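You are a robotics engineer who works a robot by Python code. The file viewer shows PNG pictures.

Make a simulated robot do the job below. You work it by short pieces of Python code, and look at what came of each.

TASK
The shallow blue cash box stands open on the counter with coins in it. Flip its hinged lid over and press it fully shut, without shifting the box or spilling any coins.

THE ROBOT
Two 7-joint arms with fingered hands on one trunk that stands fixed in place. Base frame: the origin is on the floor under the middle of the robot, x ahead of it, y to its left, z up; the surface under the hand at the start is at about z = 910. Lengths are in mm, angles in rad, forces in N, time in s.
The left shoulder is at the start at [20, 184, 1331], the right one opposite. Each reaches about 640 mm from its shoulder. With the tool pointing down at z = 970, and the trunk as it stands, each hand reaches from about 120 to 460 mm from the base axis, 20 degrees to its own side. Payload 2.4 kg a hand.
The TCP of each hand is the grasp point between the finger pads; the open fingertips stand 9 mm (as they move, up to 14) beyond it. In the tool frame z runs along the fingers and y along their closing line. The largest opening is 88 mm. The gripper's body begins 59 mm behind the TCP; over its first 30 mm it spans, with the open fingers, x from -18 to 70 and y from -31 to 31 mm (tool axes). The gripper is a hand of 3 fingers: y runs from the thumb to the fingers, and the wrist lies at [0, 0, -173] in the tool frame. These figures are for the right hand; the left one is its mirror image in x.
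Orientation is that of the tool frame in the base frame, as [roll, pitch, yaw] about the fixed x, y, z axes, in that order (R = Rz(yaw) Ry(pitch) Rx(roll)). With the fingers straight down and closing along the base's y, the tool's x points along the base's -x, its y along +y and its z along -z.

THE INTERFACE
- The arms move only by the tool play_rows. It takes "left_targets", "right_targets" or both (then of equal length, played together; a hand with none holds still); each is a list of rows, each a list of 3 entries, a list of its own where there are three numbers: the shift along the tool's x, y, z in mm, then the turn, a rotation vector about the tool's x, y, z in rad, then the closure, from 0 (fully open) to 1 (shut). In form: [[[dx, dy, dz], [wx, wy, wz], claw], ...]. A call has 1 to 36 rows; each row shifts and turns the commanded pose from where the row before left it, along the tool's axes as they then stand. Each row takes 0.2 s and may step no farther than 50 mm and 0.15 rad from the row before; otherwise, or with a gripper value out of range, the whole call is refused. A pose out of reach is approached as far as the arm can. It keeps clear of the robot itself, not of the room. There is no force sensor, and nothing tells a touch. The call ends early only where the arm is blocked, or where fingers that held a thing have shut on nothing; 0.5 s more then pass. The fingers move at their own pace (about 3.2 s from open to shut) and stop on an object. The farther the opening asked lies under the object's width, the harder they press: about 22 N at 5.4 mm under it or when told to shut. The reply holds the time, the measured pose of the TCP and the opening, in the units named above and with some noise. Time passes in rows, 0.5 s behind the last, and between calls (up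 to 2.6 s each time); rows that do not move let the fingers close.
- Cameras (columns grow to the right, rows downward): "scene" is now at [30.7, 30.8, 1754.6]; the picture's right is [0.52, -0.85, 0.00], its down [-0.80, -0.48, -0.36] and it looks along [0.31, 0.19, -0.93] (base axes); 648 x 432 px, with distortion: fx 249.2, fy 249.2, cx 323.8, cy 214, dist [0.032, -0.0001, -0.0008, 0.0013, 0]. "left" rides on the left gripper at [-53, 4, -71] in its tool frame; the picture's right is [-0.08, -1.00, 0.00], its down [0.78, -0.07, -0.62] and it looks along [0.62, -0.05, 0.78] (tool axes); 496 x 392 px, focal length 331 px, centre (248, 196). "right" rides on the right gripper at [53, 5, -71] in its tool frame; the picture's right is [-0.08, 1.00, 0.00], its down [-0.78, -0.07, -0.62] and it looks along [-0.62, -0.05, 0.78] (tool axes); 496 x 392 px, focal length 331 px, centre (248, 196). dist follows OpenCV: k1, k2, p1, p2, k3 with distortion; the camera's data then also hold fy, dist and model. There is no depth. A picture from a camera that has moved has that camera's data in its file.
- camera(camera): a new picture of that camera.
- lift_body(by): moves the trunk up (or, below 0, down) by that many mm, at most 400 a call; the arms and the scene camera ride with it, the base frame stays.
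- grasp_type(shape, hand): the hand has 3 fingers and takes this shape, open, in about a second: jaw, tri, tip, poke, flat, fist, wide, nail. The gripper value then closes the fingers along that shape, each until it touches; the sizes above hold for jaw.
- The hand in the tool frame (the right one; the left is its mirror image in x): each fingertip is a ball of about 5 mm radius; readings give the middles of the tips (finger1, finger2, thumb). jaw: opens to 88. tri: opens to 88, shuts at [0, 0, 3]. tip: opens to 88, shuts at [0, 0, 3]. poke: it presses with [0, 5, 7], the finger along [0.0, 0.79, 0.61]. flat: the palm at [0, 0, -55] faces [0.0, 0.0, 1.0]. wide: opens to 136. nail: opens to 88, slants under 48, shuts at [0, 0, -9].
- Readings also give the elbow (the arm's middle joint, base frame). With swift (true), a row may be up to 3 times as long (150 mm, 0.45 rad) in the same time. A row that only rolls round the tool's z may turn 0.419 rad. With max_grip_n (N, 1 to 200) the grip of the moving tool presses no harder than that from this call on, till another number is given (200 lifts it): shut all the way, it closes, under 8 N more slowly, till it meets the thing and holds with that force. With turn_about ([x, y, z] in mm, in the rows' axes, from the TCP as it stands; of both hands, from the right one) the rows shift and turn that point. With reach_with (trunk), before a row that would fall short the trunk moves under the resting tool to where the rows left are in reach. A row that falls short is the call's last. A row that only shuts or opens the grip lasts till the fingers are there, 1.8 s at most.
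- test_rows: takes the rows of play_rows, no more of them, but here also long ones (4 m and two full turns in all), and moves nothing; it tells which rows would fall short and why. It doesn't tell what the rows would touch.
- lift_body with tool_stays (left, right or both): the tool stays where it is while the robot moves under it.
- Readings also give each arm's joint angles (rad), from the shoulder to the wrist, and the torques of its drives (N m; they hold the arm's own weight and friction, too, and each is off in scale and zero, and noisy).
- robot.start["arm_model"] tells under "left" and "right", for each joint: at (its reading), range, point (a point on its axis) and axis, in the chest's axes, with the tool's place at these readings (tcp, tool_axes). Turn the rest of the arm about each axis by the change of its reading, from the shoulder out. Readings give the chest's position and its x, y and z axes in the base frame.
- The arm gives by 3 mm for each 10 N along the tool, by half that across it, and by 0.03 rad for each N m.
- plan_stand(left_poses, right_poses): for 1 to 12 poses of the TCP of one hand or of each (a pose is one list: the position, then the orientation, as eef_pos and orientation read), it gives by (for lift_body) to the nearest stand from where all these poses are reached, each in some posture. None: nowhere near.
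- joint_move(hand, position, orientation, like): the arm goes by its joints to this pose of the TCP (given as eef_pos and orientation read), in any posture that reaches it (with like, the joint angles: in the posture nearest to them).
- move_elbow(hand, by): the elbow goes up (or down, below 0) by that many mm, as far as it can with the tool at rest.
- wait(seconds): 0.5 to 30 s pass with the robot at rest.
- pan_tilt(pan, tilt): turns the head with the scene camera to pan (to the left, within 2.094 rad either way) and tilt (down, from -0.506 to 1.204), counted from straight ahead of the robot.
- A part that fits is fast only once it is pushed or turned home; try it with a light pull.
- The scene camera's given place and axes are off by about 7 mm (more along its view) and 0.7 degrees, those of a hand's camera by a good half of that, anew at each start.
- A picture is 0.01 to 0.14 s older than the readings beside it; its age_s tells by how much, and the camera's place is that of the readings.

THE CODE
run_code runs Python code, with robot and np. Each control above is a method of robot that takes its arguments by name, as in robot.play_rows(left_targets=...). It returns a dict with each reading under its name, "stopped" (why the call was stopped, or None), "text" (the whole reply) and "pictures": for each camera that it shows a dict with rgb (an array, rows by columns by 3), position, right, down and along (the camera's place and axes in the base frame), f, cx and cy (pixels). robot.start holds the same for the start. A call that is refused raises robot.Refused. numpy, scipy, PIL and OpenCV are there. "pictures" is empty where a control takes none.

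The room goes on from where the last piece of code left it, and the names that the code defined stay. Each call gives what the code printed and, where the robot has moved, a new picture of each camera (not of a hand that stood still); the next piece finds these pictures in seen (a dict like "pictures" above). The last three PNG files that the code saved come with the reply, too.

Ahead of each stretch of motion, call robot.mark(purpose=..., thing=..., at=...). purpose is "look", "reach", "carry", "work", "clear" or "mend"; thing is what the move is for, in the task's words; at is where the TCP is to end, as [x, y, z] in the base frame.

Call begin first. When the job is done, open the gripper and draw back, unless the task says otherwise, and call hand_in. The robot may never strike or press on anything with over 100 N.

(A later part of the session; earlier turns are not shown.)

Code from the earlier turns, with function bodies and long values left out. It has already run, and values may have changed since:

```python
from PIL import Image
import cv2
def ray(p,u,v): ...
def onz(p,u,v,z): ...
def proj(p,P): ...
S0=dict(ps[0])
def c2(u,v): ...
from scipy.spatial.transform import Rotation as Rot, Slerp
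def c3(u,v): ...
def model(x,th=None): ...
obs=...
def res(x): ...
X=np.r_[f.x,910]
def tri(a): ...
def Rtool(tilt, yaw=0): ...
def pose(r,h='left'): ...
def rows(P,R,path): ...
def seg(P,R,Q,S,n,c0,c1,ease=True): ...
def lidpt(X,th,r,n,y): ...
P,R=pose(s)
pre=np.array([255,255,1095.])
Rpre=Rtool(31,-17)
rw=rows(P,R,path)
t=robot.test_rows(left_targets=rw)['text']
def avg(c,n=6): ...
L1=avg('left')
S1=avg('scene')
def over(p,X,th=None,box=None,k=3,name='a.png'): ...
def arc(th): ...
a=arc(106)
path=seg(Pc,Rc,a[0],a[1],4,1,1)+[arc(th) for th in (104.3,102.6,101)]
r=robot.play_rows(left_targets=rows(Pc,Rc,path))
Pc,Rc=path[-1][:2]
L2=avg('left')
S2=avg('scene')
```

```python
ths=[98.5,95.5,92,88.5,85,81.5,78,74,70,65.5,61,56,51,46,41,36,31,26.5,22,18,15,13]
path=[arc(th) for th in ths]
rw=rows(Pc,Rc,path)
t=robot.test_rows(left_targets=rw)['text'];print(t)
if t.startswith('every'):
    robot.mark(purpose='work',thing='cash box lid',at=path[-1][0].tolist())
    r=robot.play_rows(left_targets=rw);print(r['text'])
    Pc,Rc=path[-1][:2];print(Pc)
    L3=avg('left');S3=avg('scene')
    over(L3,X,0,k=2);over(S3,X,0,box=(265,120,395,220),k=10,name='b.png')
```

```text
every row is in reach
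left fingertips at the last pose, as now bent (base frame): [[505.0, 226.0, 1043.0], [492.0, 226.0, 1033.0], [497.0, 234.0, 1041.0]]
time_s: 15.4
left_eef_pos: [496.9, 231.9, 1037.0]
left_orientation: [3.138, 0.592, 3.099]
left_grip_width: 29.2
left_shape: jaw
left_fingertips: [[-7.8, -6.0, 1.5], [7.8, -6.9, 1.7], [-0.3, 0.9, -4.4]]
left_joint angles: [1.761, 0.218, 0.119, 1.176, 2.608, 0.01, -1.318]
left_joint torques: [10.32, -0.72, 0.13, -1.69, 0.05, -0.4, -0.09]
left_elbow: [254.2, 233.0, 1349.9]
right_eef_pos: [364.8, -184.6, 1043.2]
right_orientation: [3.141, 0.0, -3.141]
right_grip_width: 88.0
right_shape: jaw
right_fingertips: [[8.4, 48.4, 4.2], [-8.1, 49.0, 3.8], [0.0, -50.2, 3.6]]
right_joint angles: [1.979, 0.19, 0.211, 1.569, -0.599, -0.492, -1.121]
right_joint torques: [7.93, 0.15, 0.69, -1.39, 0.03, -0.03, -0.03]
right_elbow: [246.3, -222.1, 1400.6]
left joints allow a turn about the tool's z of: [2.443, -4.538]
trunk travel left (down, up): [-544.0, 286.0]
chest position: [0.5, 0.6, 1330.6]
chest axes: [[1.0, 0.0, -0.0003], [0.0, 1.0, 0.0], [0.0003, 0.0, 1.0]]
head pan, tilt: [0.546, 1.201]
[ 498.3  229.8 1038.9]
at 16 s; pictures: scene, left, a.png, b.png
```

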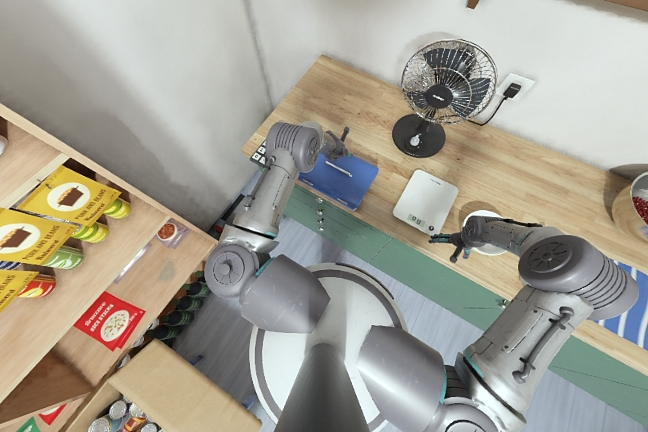

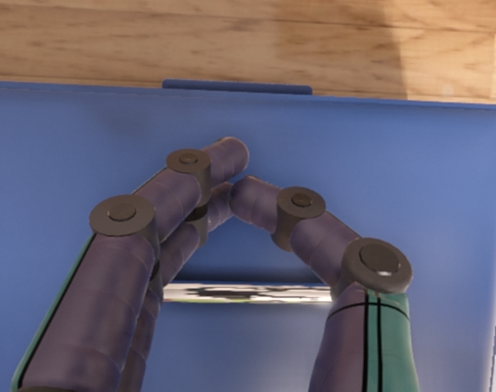

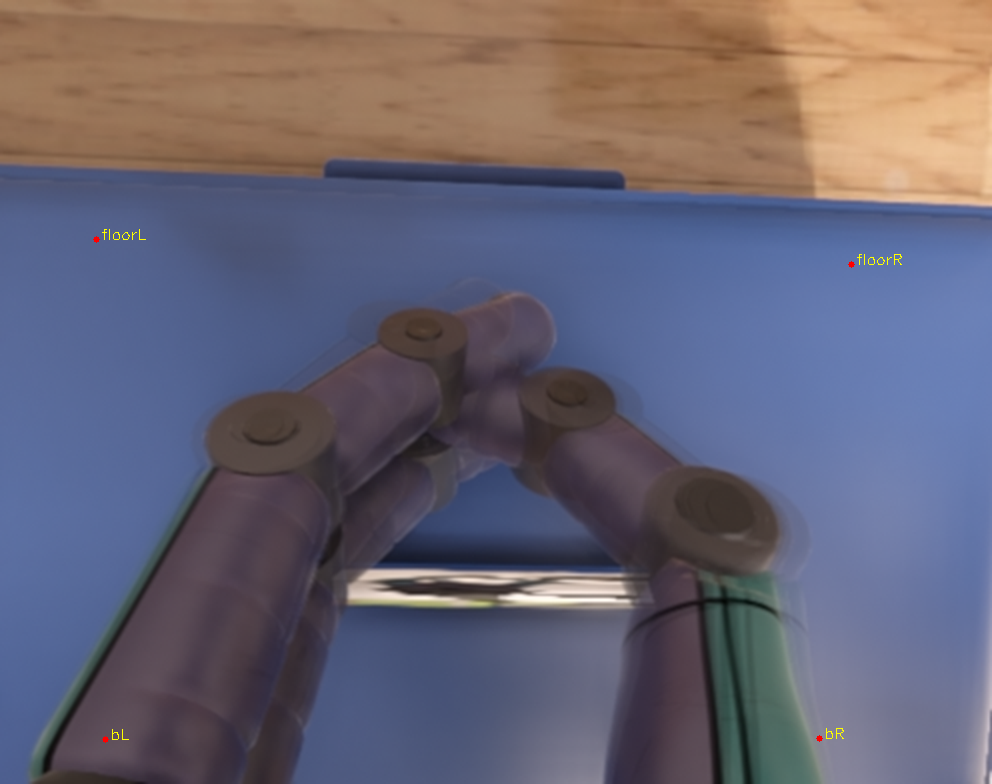

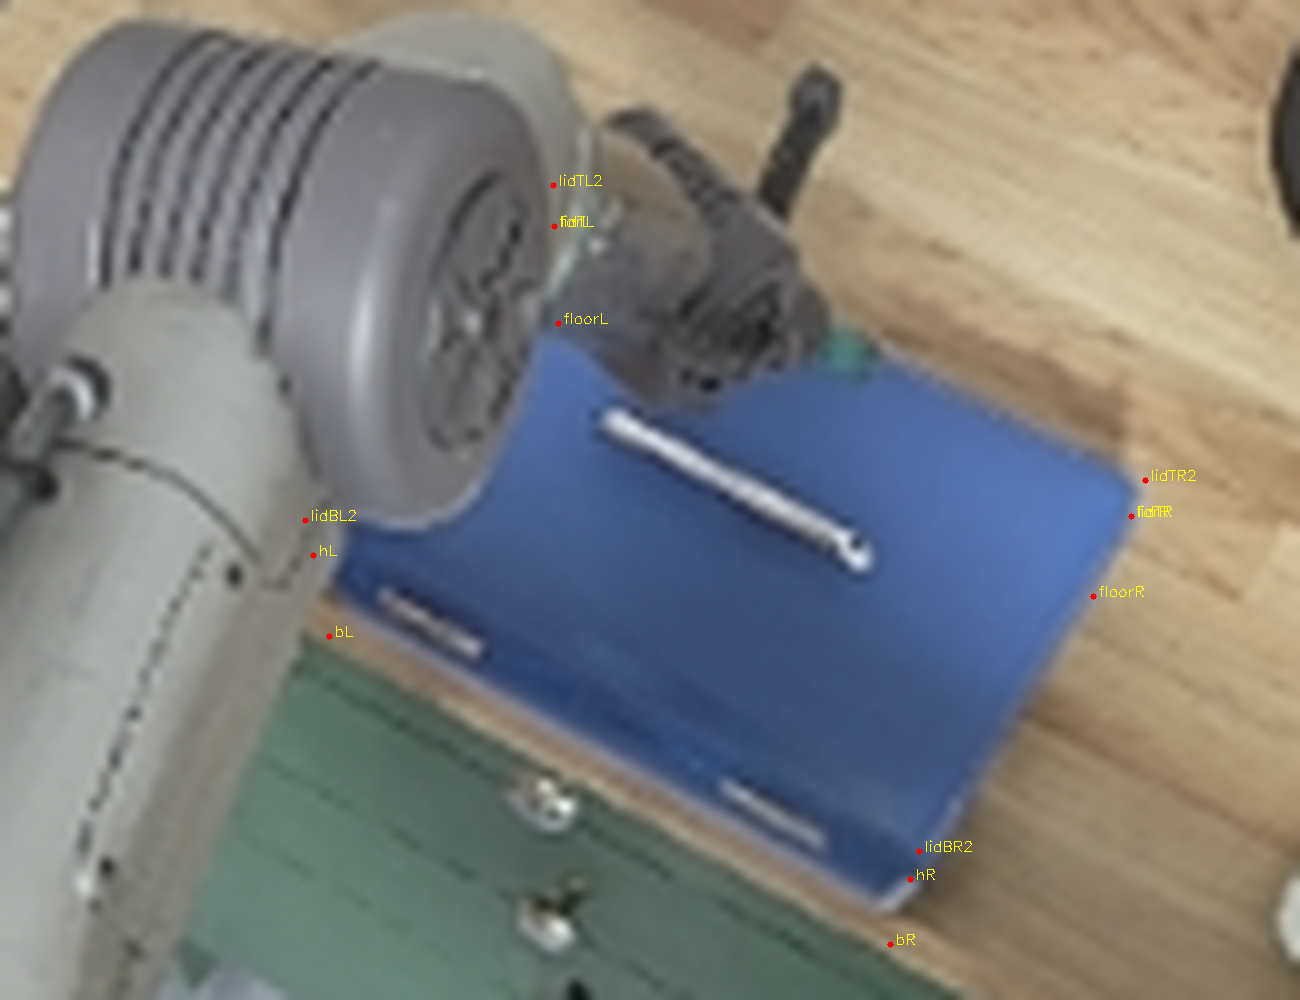

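```python
def crop(p,box,k): return Image.fromarray(p['rgb']).crop(box).resize(((box[2]-box[0])*k,(box[3]-box[1])*k),Image.BICUBIC)
bx=(325,150,390,222)
W=Image.new('RGB',(1950,720))
for i,q in enumerate((S1,S2,S3)): W.paste(crop(q,bx,10),(650*i,0))
W.save('a.png')
q=robot.camera(camera='left');L3s=q['pictures']['left'];print(q['text'])
crop(L3s,(0,0,496,392),3).save('b.png')
crop(L2,(0,0,496,392),3).save('c.png')
def c4(u,v): return (265+(u+.5)/10-.5,120+(v+.5)/10-.5)
def c5(u,v): return (255+(u+.5)/10-.5,130+(v+.5)/10-.5)
print('bottom',onz(S3,*c4(885,912),910),onz(S3,*c4(328,590),910))
print('counter edge',onz(S3,*c4(960,975),910),onz(S3,*c4(960,992),880))
for z in (940,950,960,970): print('hinge',onz(S3,*c4(722,785),z),onz(S3,*c4(822,842),z),onz(S3,*c4(378,595),z),onz(S3,*c4(482,650),z))
print('tab',tri([(S2,*c5(520,398)),(L2,128,25)]),tri([(S2,*c5(738,522)),(L2,440,-5)]))
for z in (960,970,980,990,1000): print(z,'tab',onz(L3,162.5,83,z),onz(L3,312,89,z),'edge',onz(L3,240,91,z),onz(S3,*c4(1000,408),z),'handle',onz(L3,245,293,z),onz(S3,*c4(737,490),z))
```

```text
taken
bottom [377.3 116.5 910. ] [383.  363.9 910. ]
counter edge [369.8  81.5 910. ] [375.9  80.1 880. ]
hinge [377.7 187.2 940. ] [376.9 145.6 940. ] [378.4 335.1 940. ] [379.1 290.  940. ]
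hinge [373.5 185.3 950. ] [372.7 144.2 950. ] [374.1 331.4 950. ] [374.8 286.8 950. ]
hinge [369.2 183.4 960. ] [368.4 142.8 960. ] [369.9 327.6 960. ] [370.5 283.6 960. ]
hinge [364.9 181.5 970. ] [364.2 141.4 970. ] [365.6 323.9 970. ] [366.2 280.4 970. ]
tab (array([ 329.3,  270. , 1130.5]), [array([0.2, 0.3]), array([-5.5, -3. ])]) (array([ 329.9,  197.7, 1126.3]), [array([-0.,  0.]), array([-0.1, -0.2])])
960 tab [543.7 270.9 960. ] [543.8 197.6 960. ] edge [541.4 233.2 960. ] [555.9 172.8 960. ] handle [439.6 227.8 960. ] [475.  238.7 960. ]
970 tab [541.3 268.7 970. ] [541.4 199.9 970. ] edge [539.1 233.4 970. ] [549.2 171.  970. ] handle [443.5 228.3 970. ] [469.4 236.1 970. ]
980 tab [538.8 266.6 980. ] [538.9 202.2 980. ] edge [536.8 233.5 980. ] [542.6 169.2 980. ] handle [447.3 228.7 980. ] [463.8 233.5 980. ]
990 tab [536.4 264.5 990. ] [536.5 204.5 990. ] edge [534.5 233.6 990. ] [536.  167.4 990. ] handle [451.1 229.2 990. ] [458.2 230.9 990. ]
1000 tab [ 533.9  262.4 1000. ] [ 534.   206.8 1000. ] edge [ 532.2  233.8 1000. ] [ 529.4  165.6 1000. ] handle [ 454.9  229.7 1000. ] [ 452.6  228.2 1000. ]
at 16 s; pictures: a.png, b.png, c.png
```

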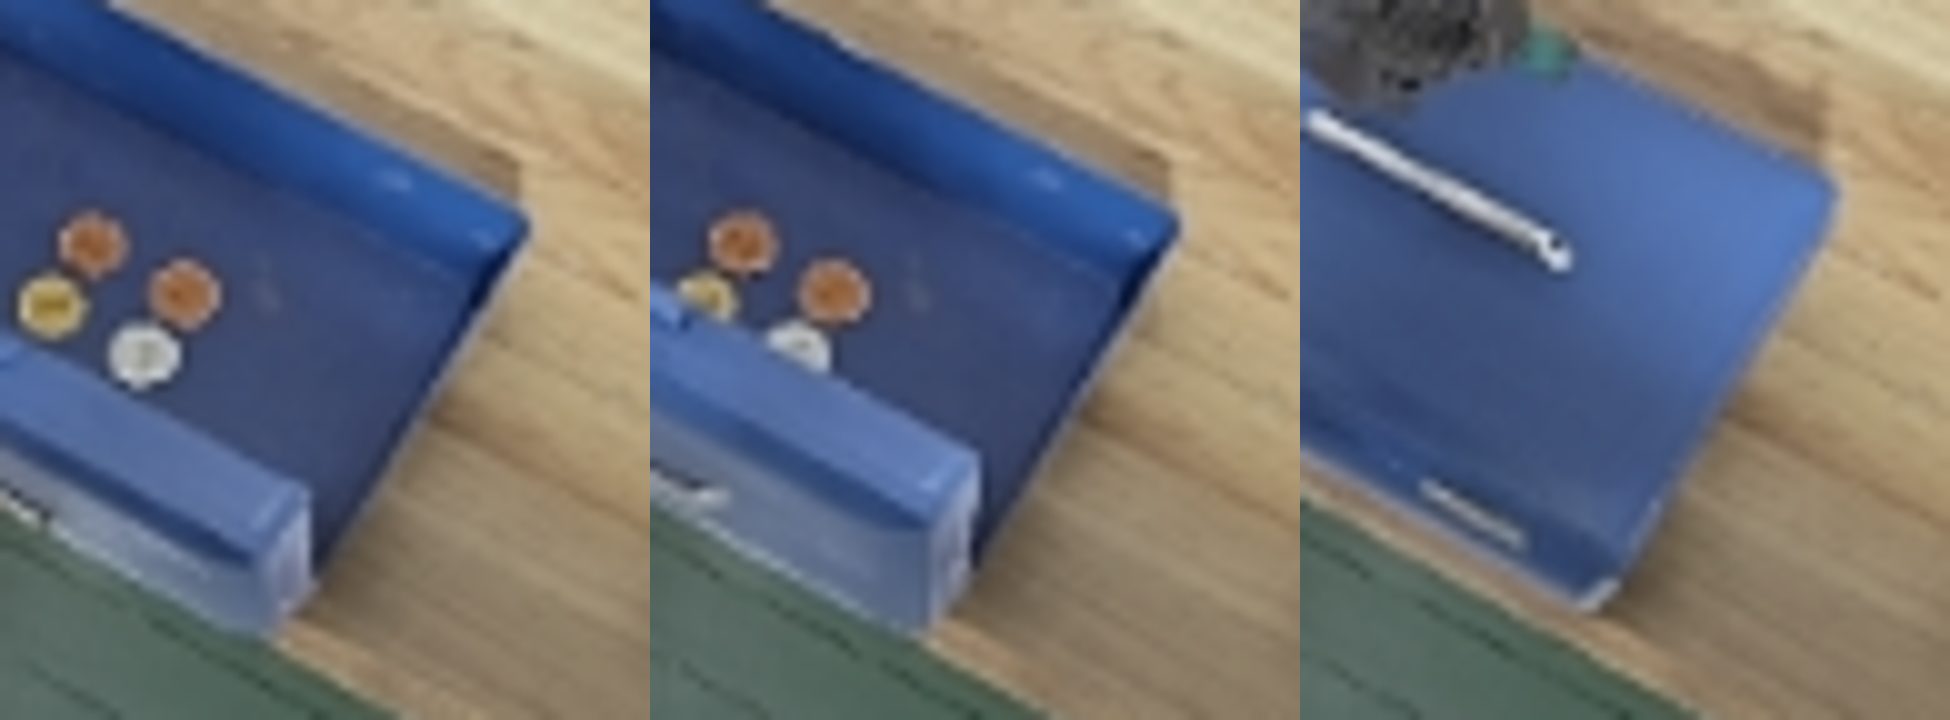

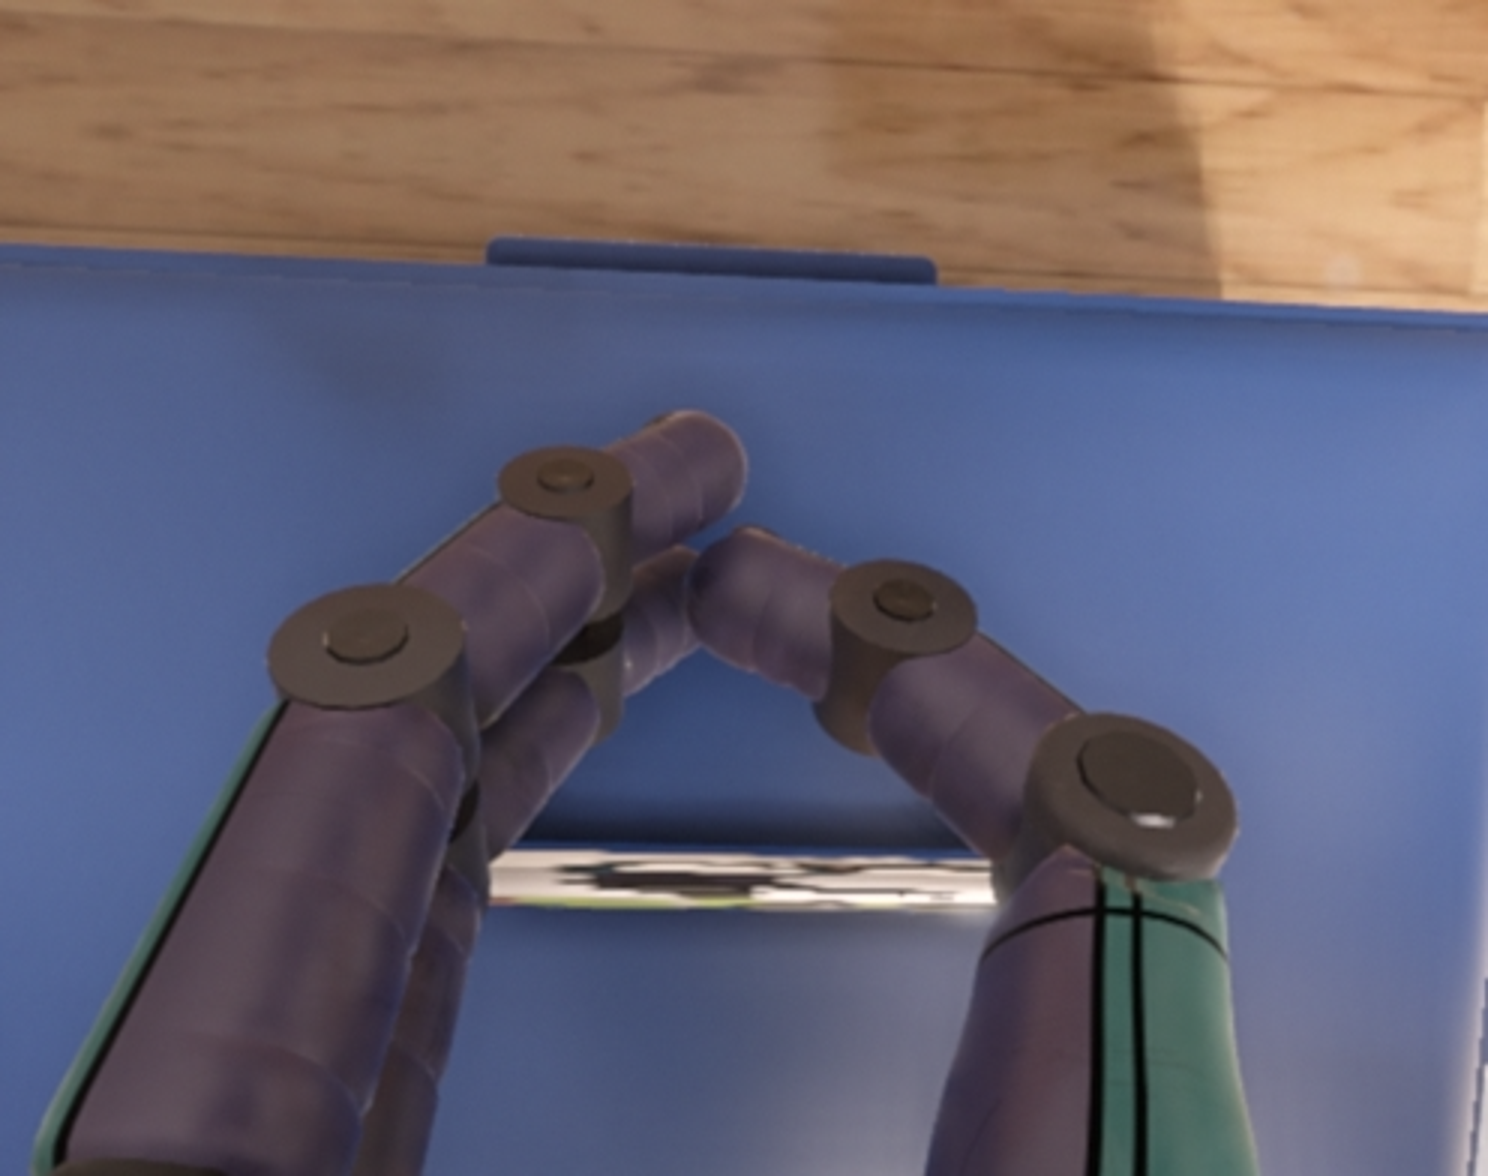

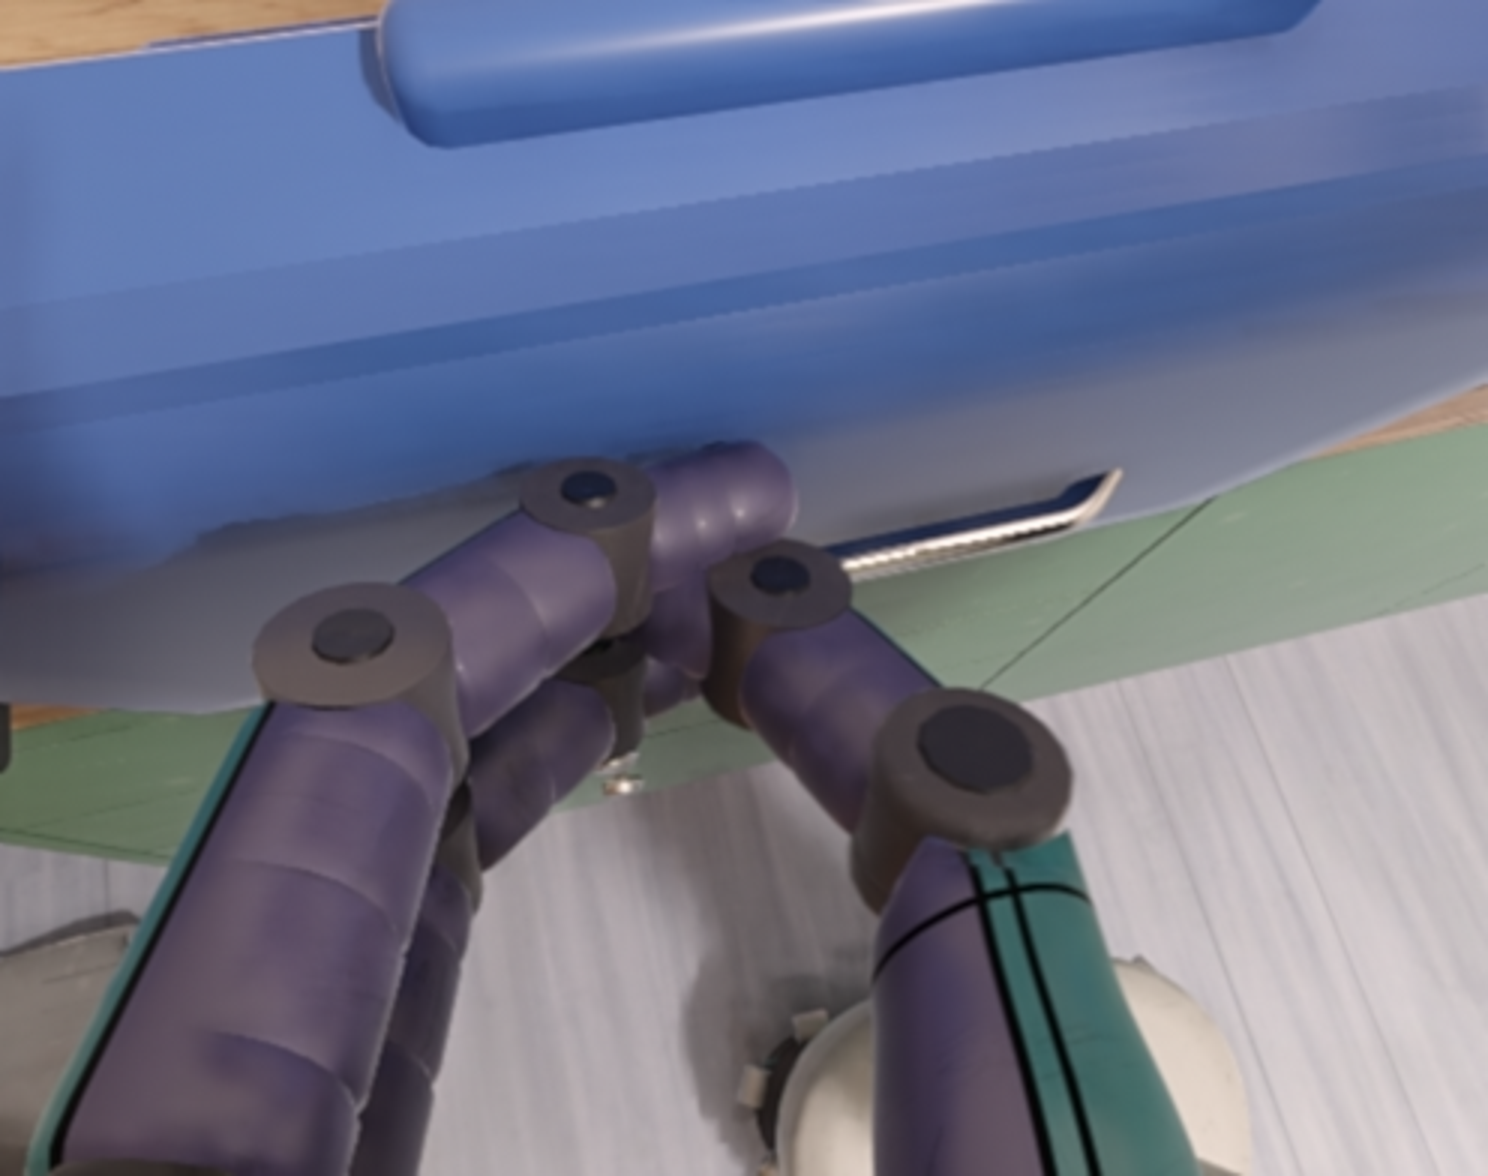

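```python
Rp=Rtool(60,0)
path=seg(Pc,Rc,np.array([512,230,1008.]),Rp,4,1,1)+[(np.array([512.5,230,z]),Rp,1) for z in (1004,1000.5,997)]
robot.mark(purpose='work',thing='cash box lid',at=path[-1][0].tolist())
r=robot.play_rows(left_targets=rows(Pc,Rc,path));print(r['text'])
Pc,Rc=path[-1][:2];print(Pc)
L4=avg('left',2);S4=avg('scene')
W=Image.new('RGB',(1950,720))
for i,q in enumerate((S1,S3,S4)): W.paste(crop(q,bx,10),(650*i,0))
W.save('a.png');crop(L4,(0,0,496,392),3).save('b.png')
```

```text
time_s: 18.0
left_eef_pos: [511.9, 230.7, 1001.6]
left_orientation: [-3.14, 0.525, 3.14]
left_grip_width: 0.0
left_shape: jaw
left_fingertips: [[-8.3, -3.3, 1.1], [8.2, -5.6, -1.1], [-0.2, 3.9, -5.5]]
left_joint angles: [1.489, 0.269, 0.422, 0.763, 2.389, 0.29, -1.3]
left_joint torques: [4.53, -1.82, 0.51, 1.46, 0.22, 0.47, -0.08]
left_elbow: [254.1, 239.8, 1283.7]
right_eef_pos: [363.9, -183.6, 1043.2]
right_orientation: [3.141, 0.002, -3.141]
right_grip_width: 88.0
right_shape: jaw
right_fingertips: [[8.4, 48.4, 4.2], [-8.1, 49.0, 3.8], [0.0, -50.2, 3.6]]
right_joint angles: [1.977, 0.19, 0.211, 1.567, -0.599, -0.49, -1.121]
right_joint torques: [7.96, -0.07, 0.61, -1.38, 0.03, -0.07, -0.03]
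right_elbow: [246.3, -222.1, 1400.6]
left joints allow a turn about the tool's z of: [1.92, -4.538]
trunk travel left (down, up): [-544.0, 286.0]
chest position: [-0.1, -0.1, 1329.5]
chest axes: [[1.0, 0.0003, 0.0006], [-0.0003, 1.0, 0.0], [-0.0006, 0.0, 1.0]]
head pan, tilt: [0.546, 1.201]
[512.5 230.  997. ]
at 18 s; pictures: scene, left, a.png, b.png
```

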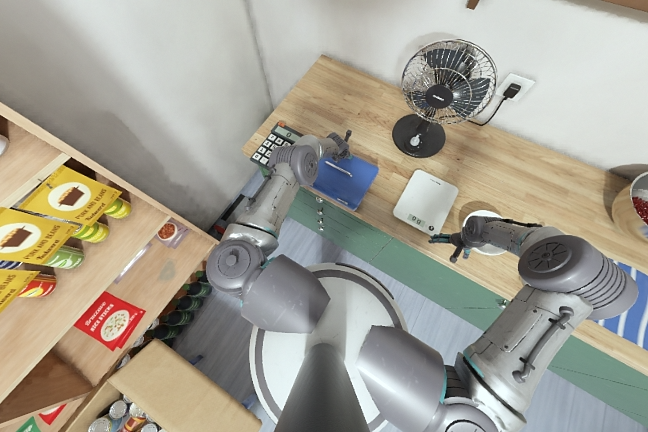

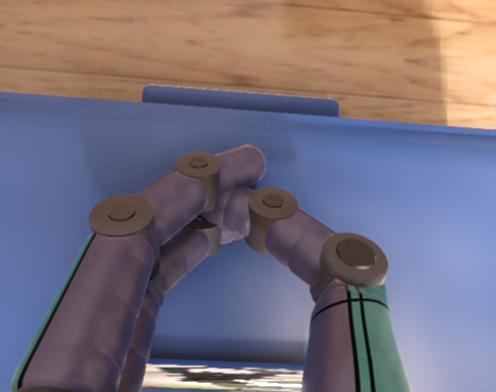

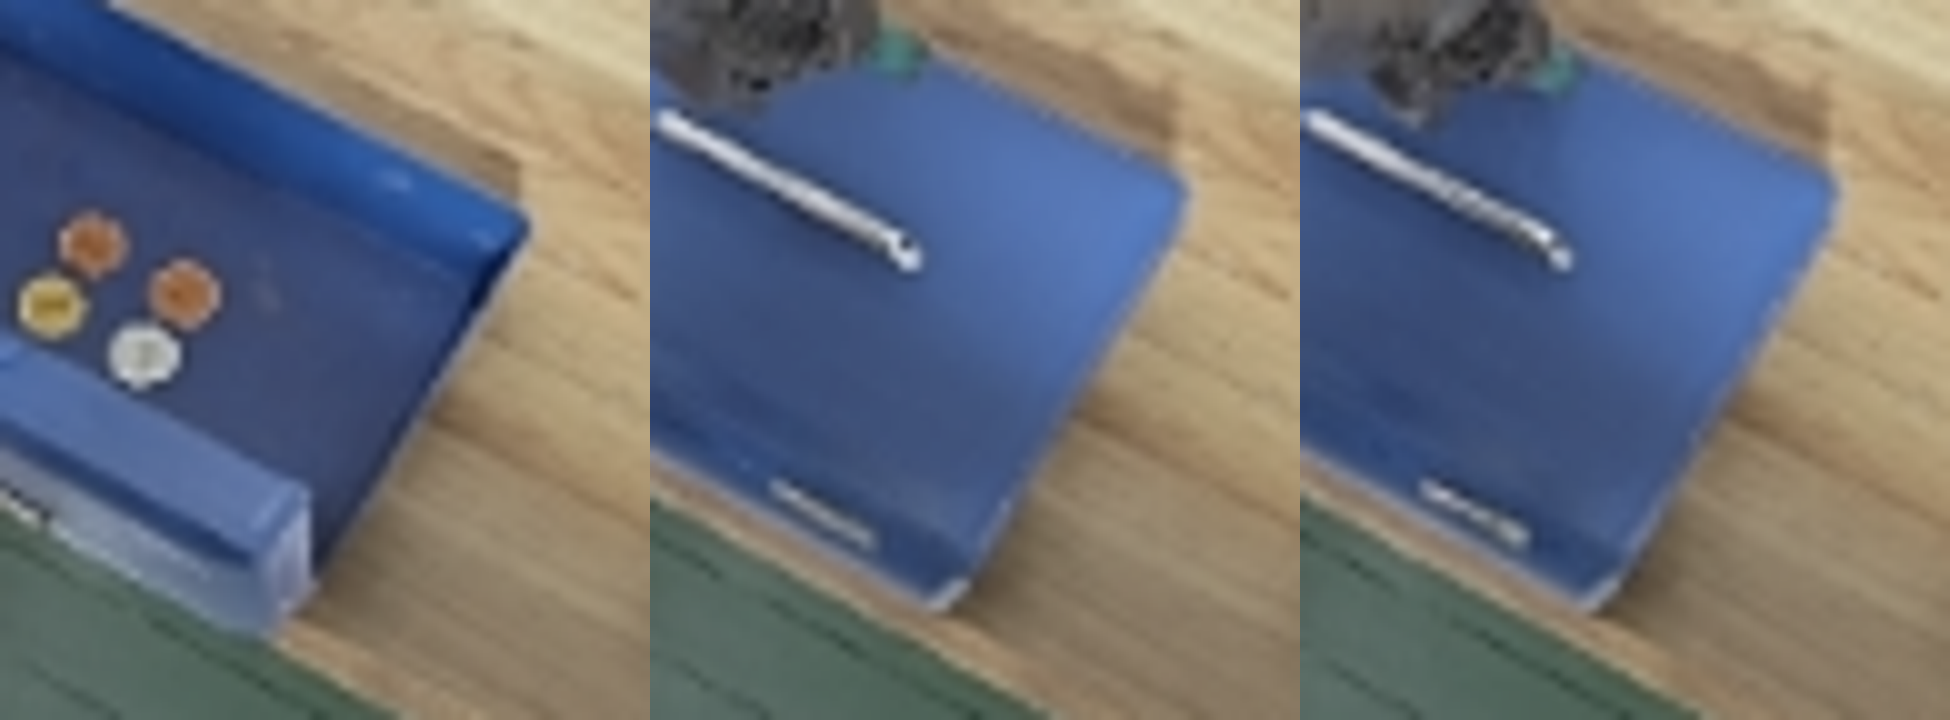

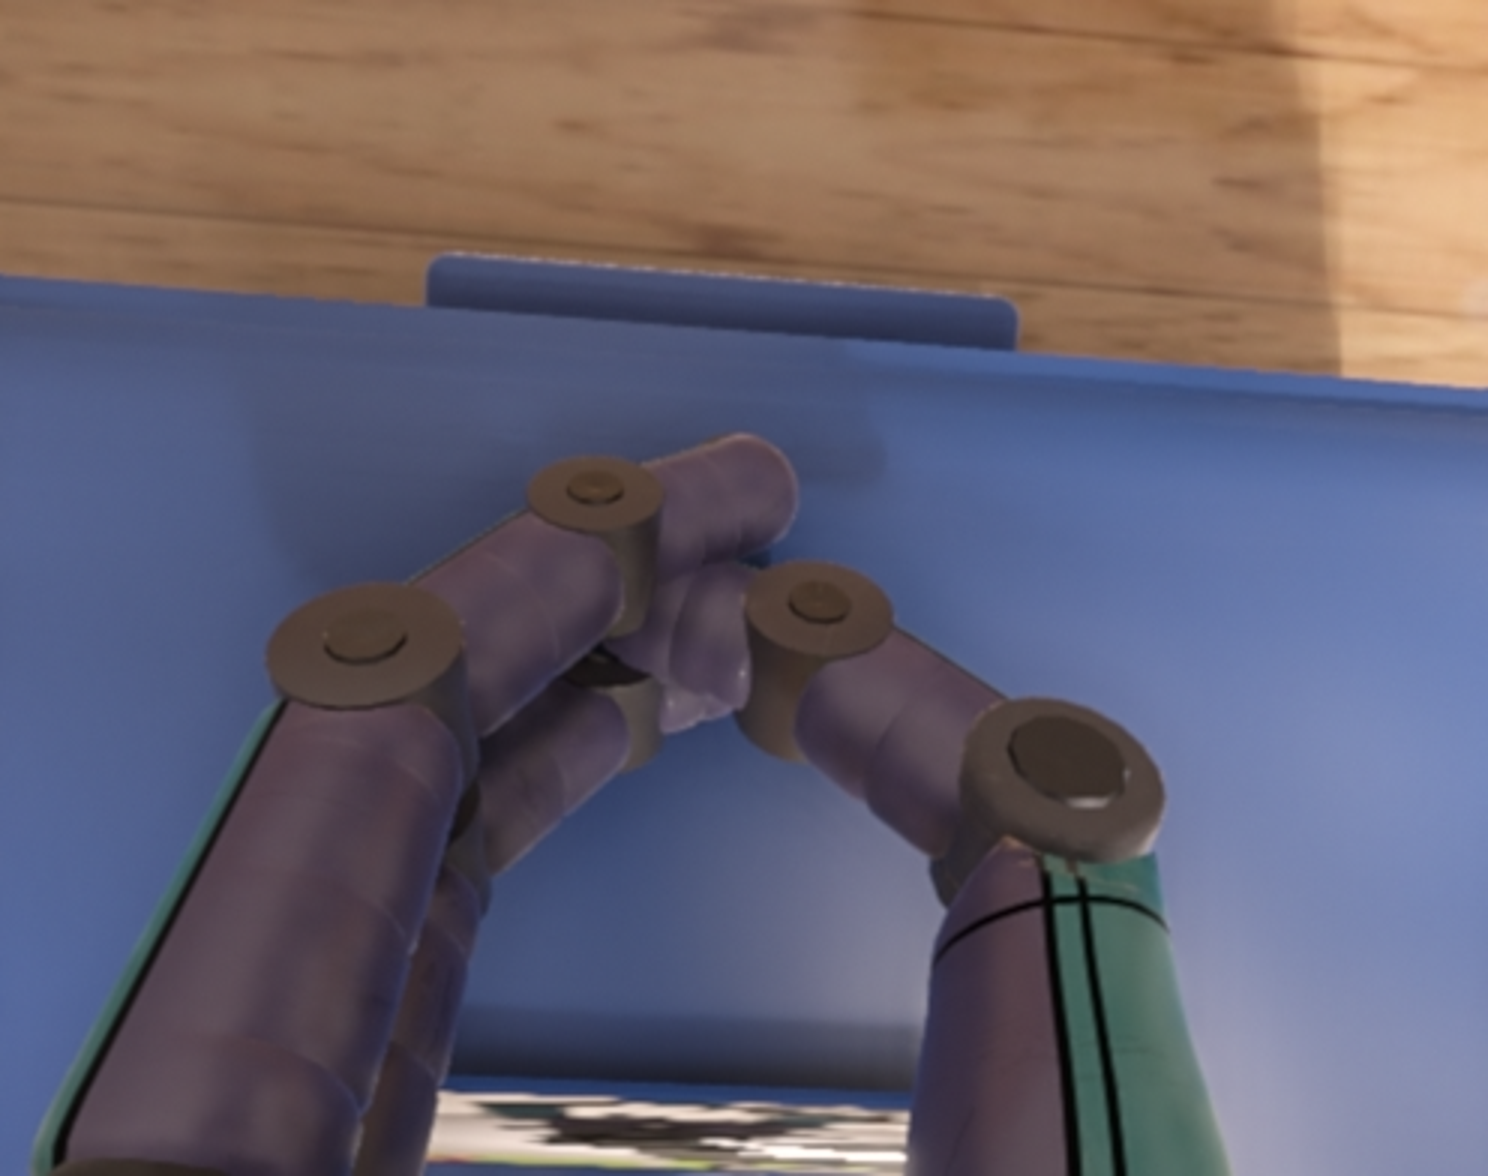

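```python
path=[(np.array([512.5+0.3*i,230,997-2.2*i]),Rp,1) for i in (1,2,3)]
robot.mark(purpose='work',thing='cash box lid',at=path[-1][0].tolist())
r=robot.play_rows(left_targets=rows(Pc,Rc,path));print(r['text'])
Pc,Rc=path[-1][:2];print(Pc)
L5=avg('left',2);S5=avg('scene')
W=Image.new('RGB',(1950,720))
for i,q in enumerate((S3,S4,S5)): W.paste(crop(q,bx,10),(650*i,0))
W.save('a.png');crop(L5,(0,0,496,392),3).save('b.png')
```

```text
time_s: 19.1
left_eef_pos: [513.3, 232.9, 998.6]
left_orientation: [-3.135, 0.53, -3.141]
left_grip_width: 0.0
left_shape: jaw
left_fingertips: [[-7.5, -0.4, 4.1], [7.9, -8.7, -3.0], [-0.2, 1.1, -5.6]]
left_joint angles: [1.454, 0.272, 0.464, 0.709, 2.393, 0.312, -1.339]
left_joint torques: [-2.89, -4.26, 0.94, 4.55, 0.51, 1.41, -0.12]
left_elbow: [247.9, 241.4, 1277.4]
right_eef_pos: [363.6, -183.6, 1042.6]
right_orientation: [-3.14, 0.002, -3.141]
right_grip_width: 88.0
right_shape: jaw
right_fingertips: [[8.4, 48.4, 4.2], [-8.1, 49.0, 3.8], [0.0, -50.2, 3.6]]
right_joint angles: [1.977, 0.192, 0.209, 1.569, -0.599, -0.49, -1.121]
right_joint torques: [8.07, 0.16, 0.68, -1.27, 0.02, -0.06, -0.03]
right_elbow: [246.3, -222.1, 1400.6]
left joints allow a turn about the tool's z of: [1.92, -4.538]
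trunk travel left (down, up): [-544.0, 286.0]
chest position: [-2.1, 0.8, 1329.4]
chest axes: [[1.0, 0.0002, 0.0014], [-0.0002, 1.0, -0.0004], [-0.0014, 0.0004, 1.0]]
head pan, tilt: [0.546, 1.201]
[513.4 230.  990.4]
at 19 s; pictures: scene, a.png, b.png
```

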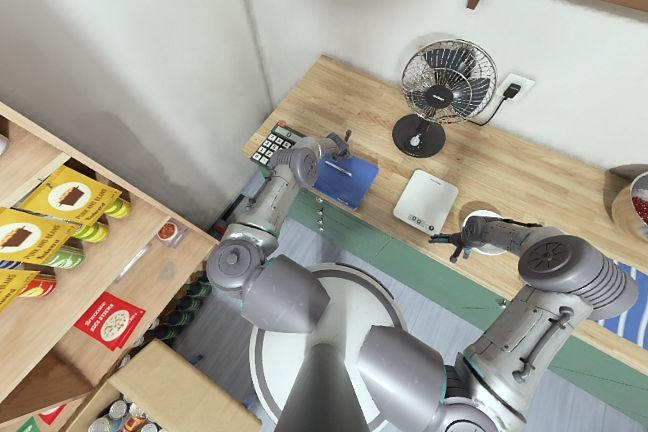

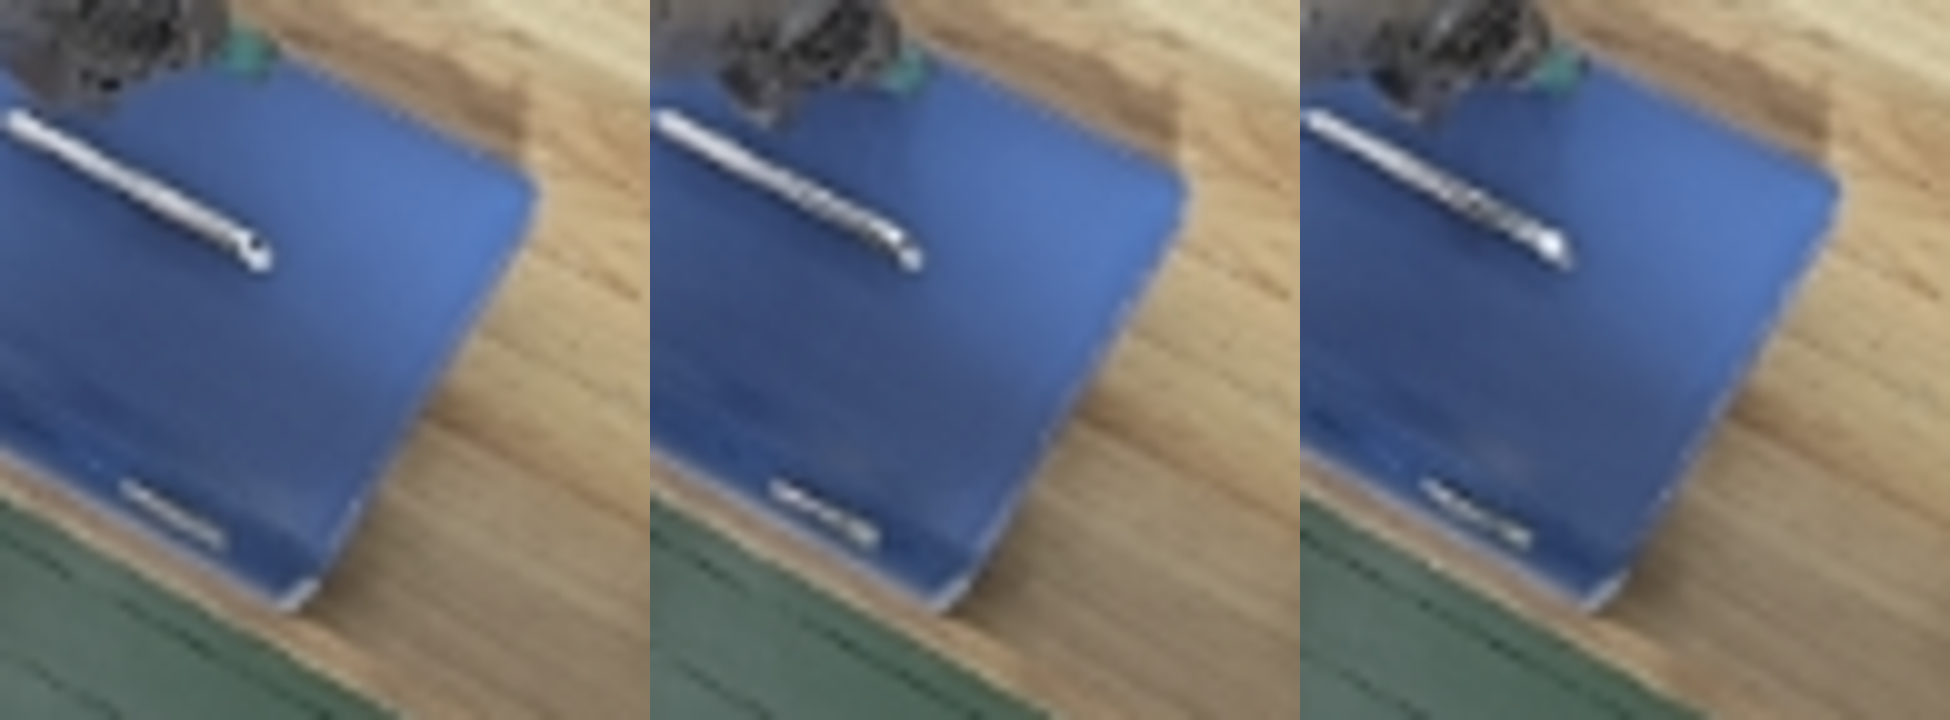

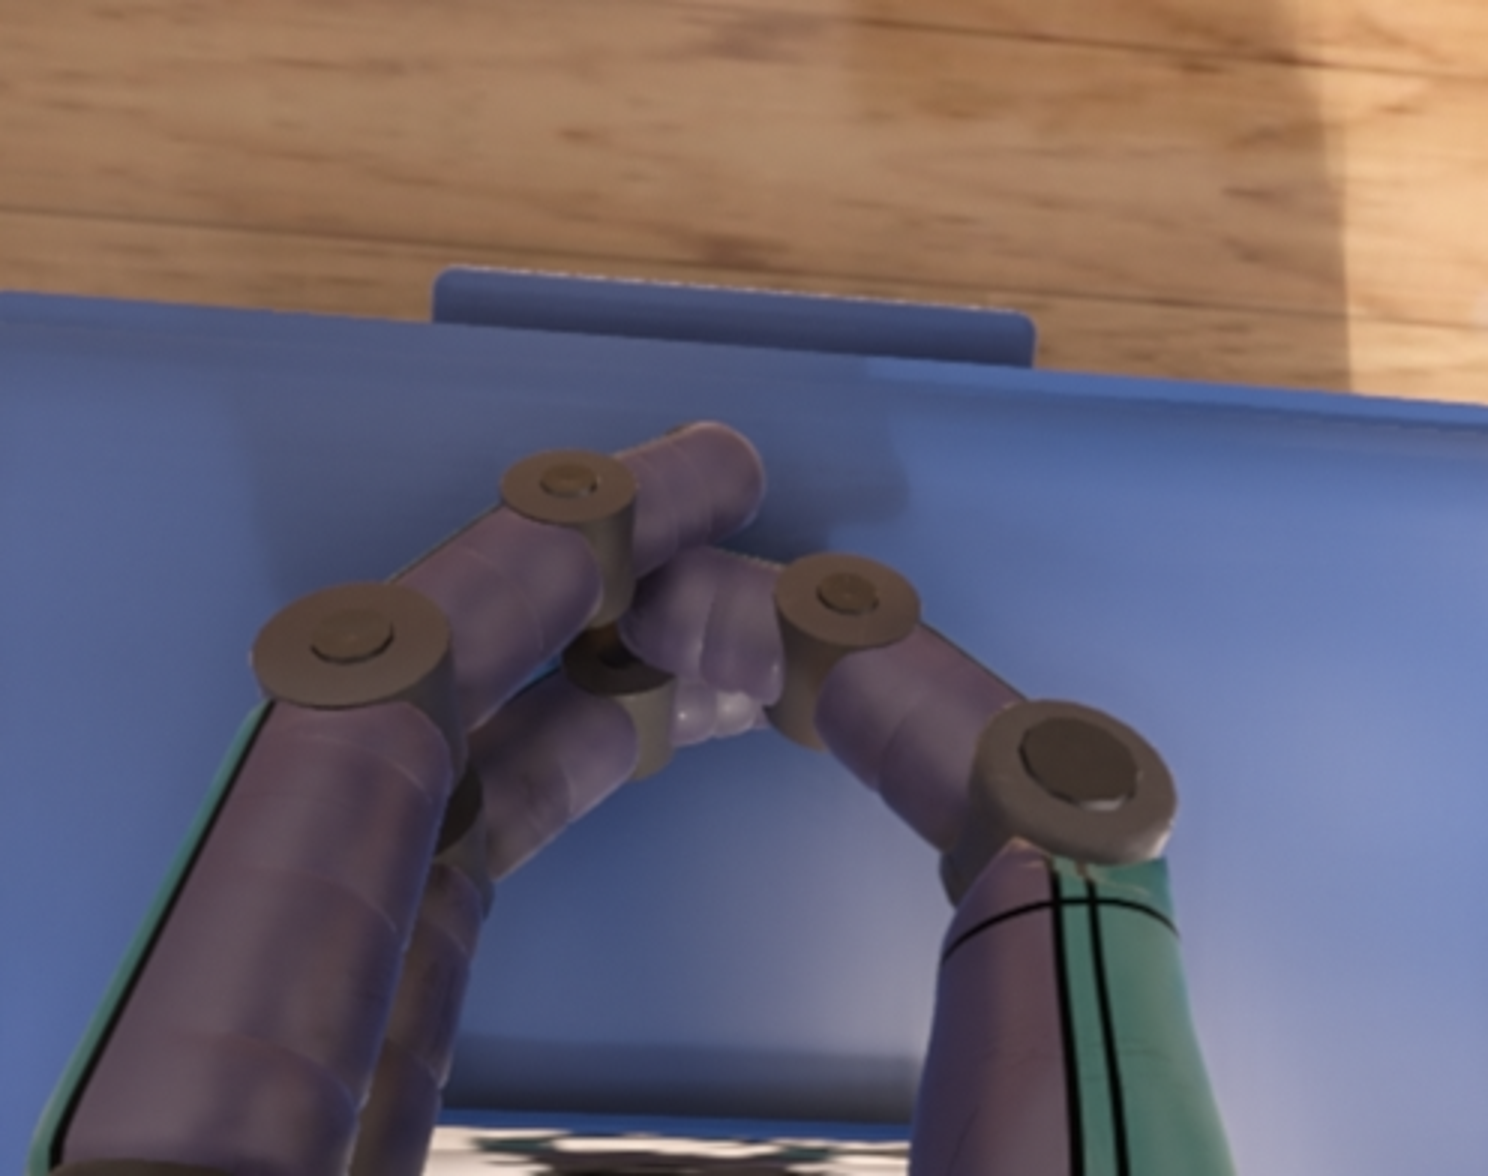

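```python
end=np.array([385,470,1075.]);Re=Rtool(38,-15)
P1=np.array([511,231,1012.])
path=[(np.array([512.5,230.5,1000.]),Rp,1),(P1,Rp,1)]
C=np.array([495,245,1085.]);sl=Slerp([0,1],Rot.from_matrix([Rp,Re]));n=14
for i in range(1,n+1):
    t=i/n;e=0.6*t+0.4*np.sin(t*np.pi/2)
    path.append(((1-e)**2*P1+2*e*(1-e)*C+e*e*end,sl(min(1,e**1.3)).as_matrix(),1-t))
rw=rows(Pc,Rc,path)
t=robot.test_rows(left_targets=rw)['text'];print(t)
if t.startswith('every'):
    robot.mark(purpose='clear',thing='cash box lid',at=end.tolist())
    r=robot.play_rows(left_targets=rw);print(r['text'])
    Pc,Rc=path[-1][:2]
    L6=avg('left',4);S6=avg('scene')
    crop(L6,(0,0,496,392),3).save('b.png')
    W=Image.new('RGB',(2080,880))
    for i,q in enumerate((S0,S6)): W.paste(crop(q,(265,120,395,230),8),(1040*i,0))
    W.save('a.png')
```

```text
every row is in reach
left fingertips at the last pose, as now bent (base frame): [[392.0, 468.0, 1079.0], [375.0, 464.0, 1071.0], [381.0, 471.0, 1079.0]]
time_s: 23.0
left_eef_pos: [382.7, 472.5, 1076.4]
left_orientation: [3.139, 0.903, 2.88]
left_grip_width: 71.8
left_shape: jaw
left_fingertips: [[-8.6, 42.5, 3.7], [8.4, 44.0, 3.8], [0.2, -43.1, 2.3]]
left_joint angles: [0.799, 1.375, 1.84, 1.077, 2.777, 0.527, -3.002]
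left_joint torques: [4.86, 3.27, 1.48, -0.24, 0.11, -0.18, -0.03]
left_elbow: [78.4, 413.2, 1286.6]
right_eef_pos: [364.2, -183.9, 1043.7]
right_orientation: [3.141, 0.002, -3.141]
right_grip_width: 88.0
right_shape: jaw
right_fingertips: [[8.4, 48.4, 4.2], [-8.1, 49.0, 3.8], [0.0, -50.2, 3.6]]
right_joint angles: [1.981, 0.192, 0.209, 1.571, -0.599, -0.49, -1.121]
right_joint torques: [8.2, 0.45, 0.78, -1.59, 0.07, -0.11, -0.05]
right_elbow: [249.2, -224.3, 1401.5]
left joints allow a turn about the tool's z of: [0.0, -5.934]
trunk travel left (down, up): [-544.0, 286.0]
chest position: [0.8, -1.0, 1330.9]
chest axes: [[1.0, 0.0, -0.0002], [0.0, 1.0, -0.0002], [0.0002, 0.0002, 1.0]]
head pan, tilt: [0.546, 1.201]
at 23 s; pictures: scene, left, b.png
```

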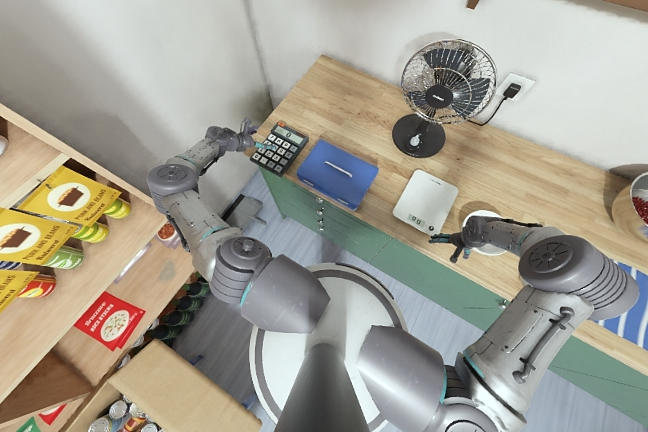

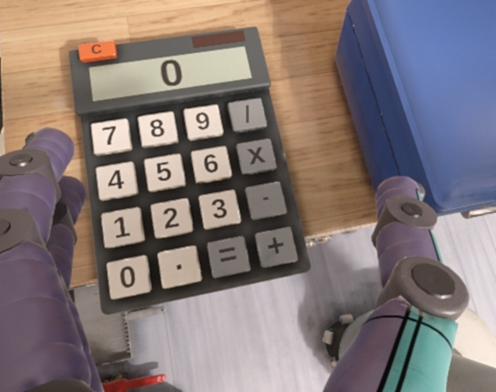

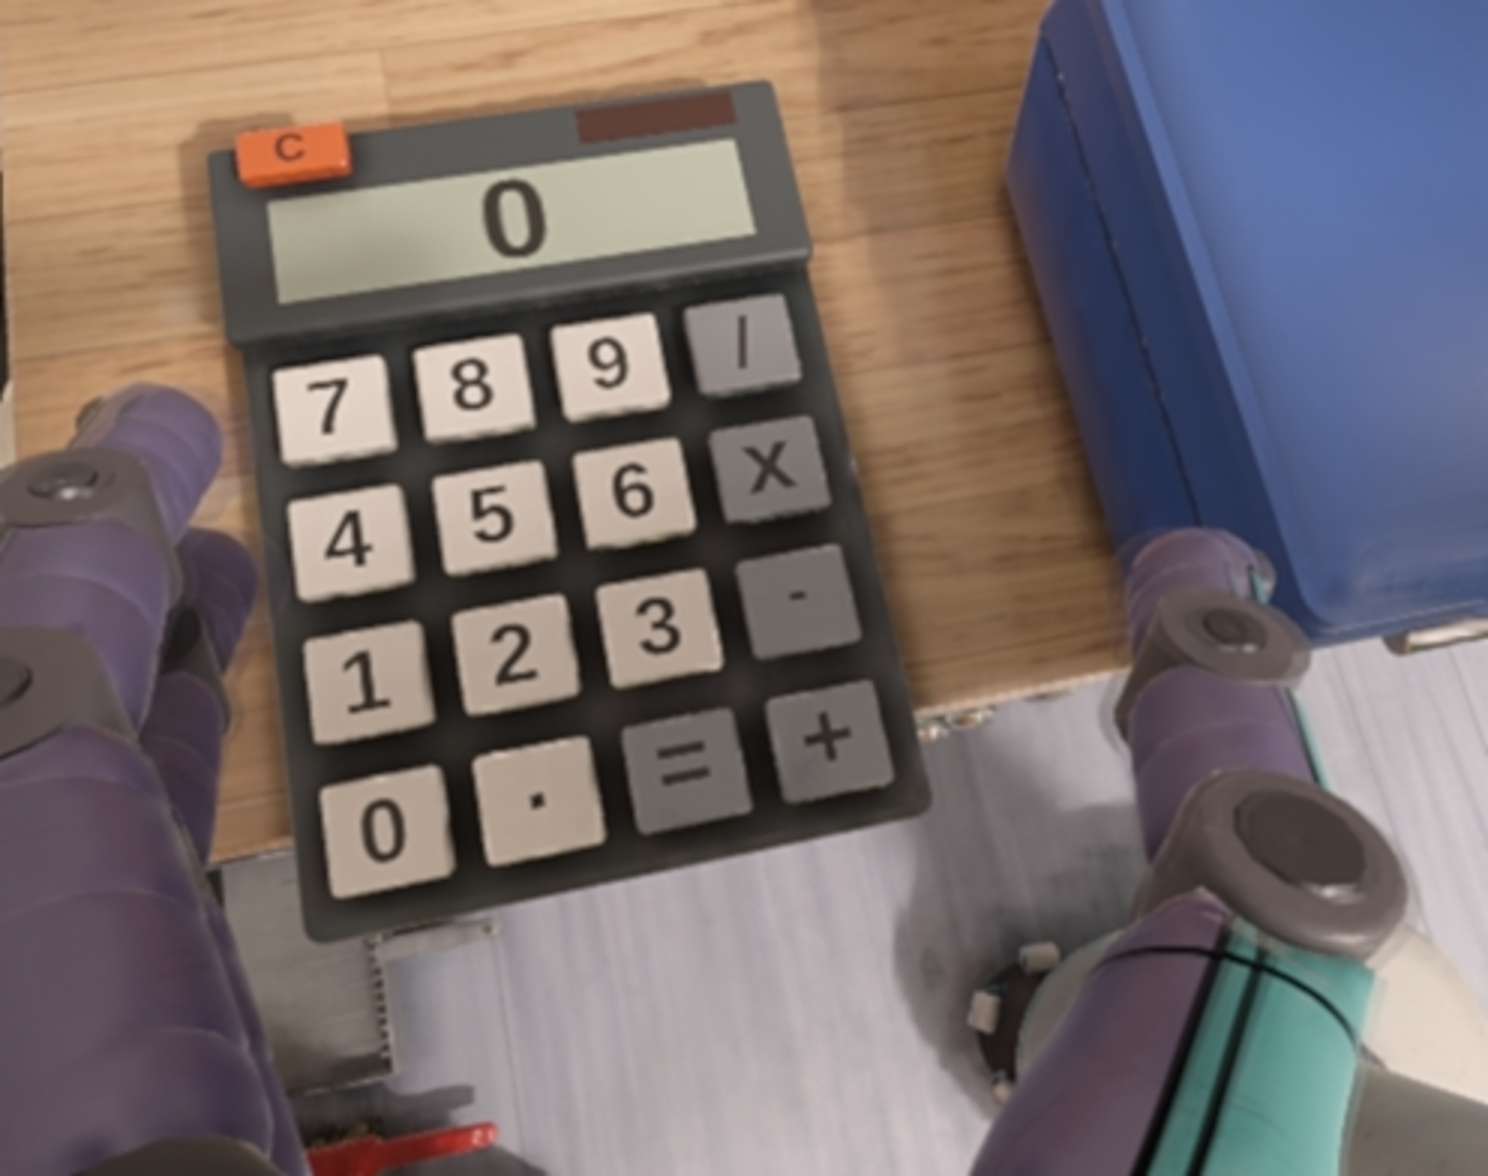

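```python
W=Image.new('RGB',(1820,770))
for i,q in enumerate((S0,S6)): W.paste(crop(q,(265,120,395,230),7),(910*i,0))
W.save('cmp.png')
q=robot.camera(camera='left');L7=q['pictures']['left']
crop(L7,(320,0,450,200),6).save('seam.png')
for z in (962,966,970): print(z,'rim corner now',onz(L6,347,10,z),'at start',onz(S0,*obs['farL'],z),'seam near hinge',onz(L6,399,173,z))
print(q.get('left_grip_width'))
```

```text
962 rim corner now [530.3 359.2 962. ] at start [541.  357.5 962. ] seam near hinge [403.9 359.1 962. ]
966 rim corner now [526.9 361.6 966. ] at start [538.4 355.9 966. ] seam near hinge [403.1 361.6 966. ]
970 rim corner now [523.5 364.1 970. ] at start [535.8 354.2 970. ] seam near hinge [402.3 364.  970. ]
None
at 23 s; pictures: cmp.png, seam.png
```

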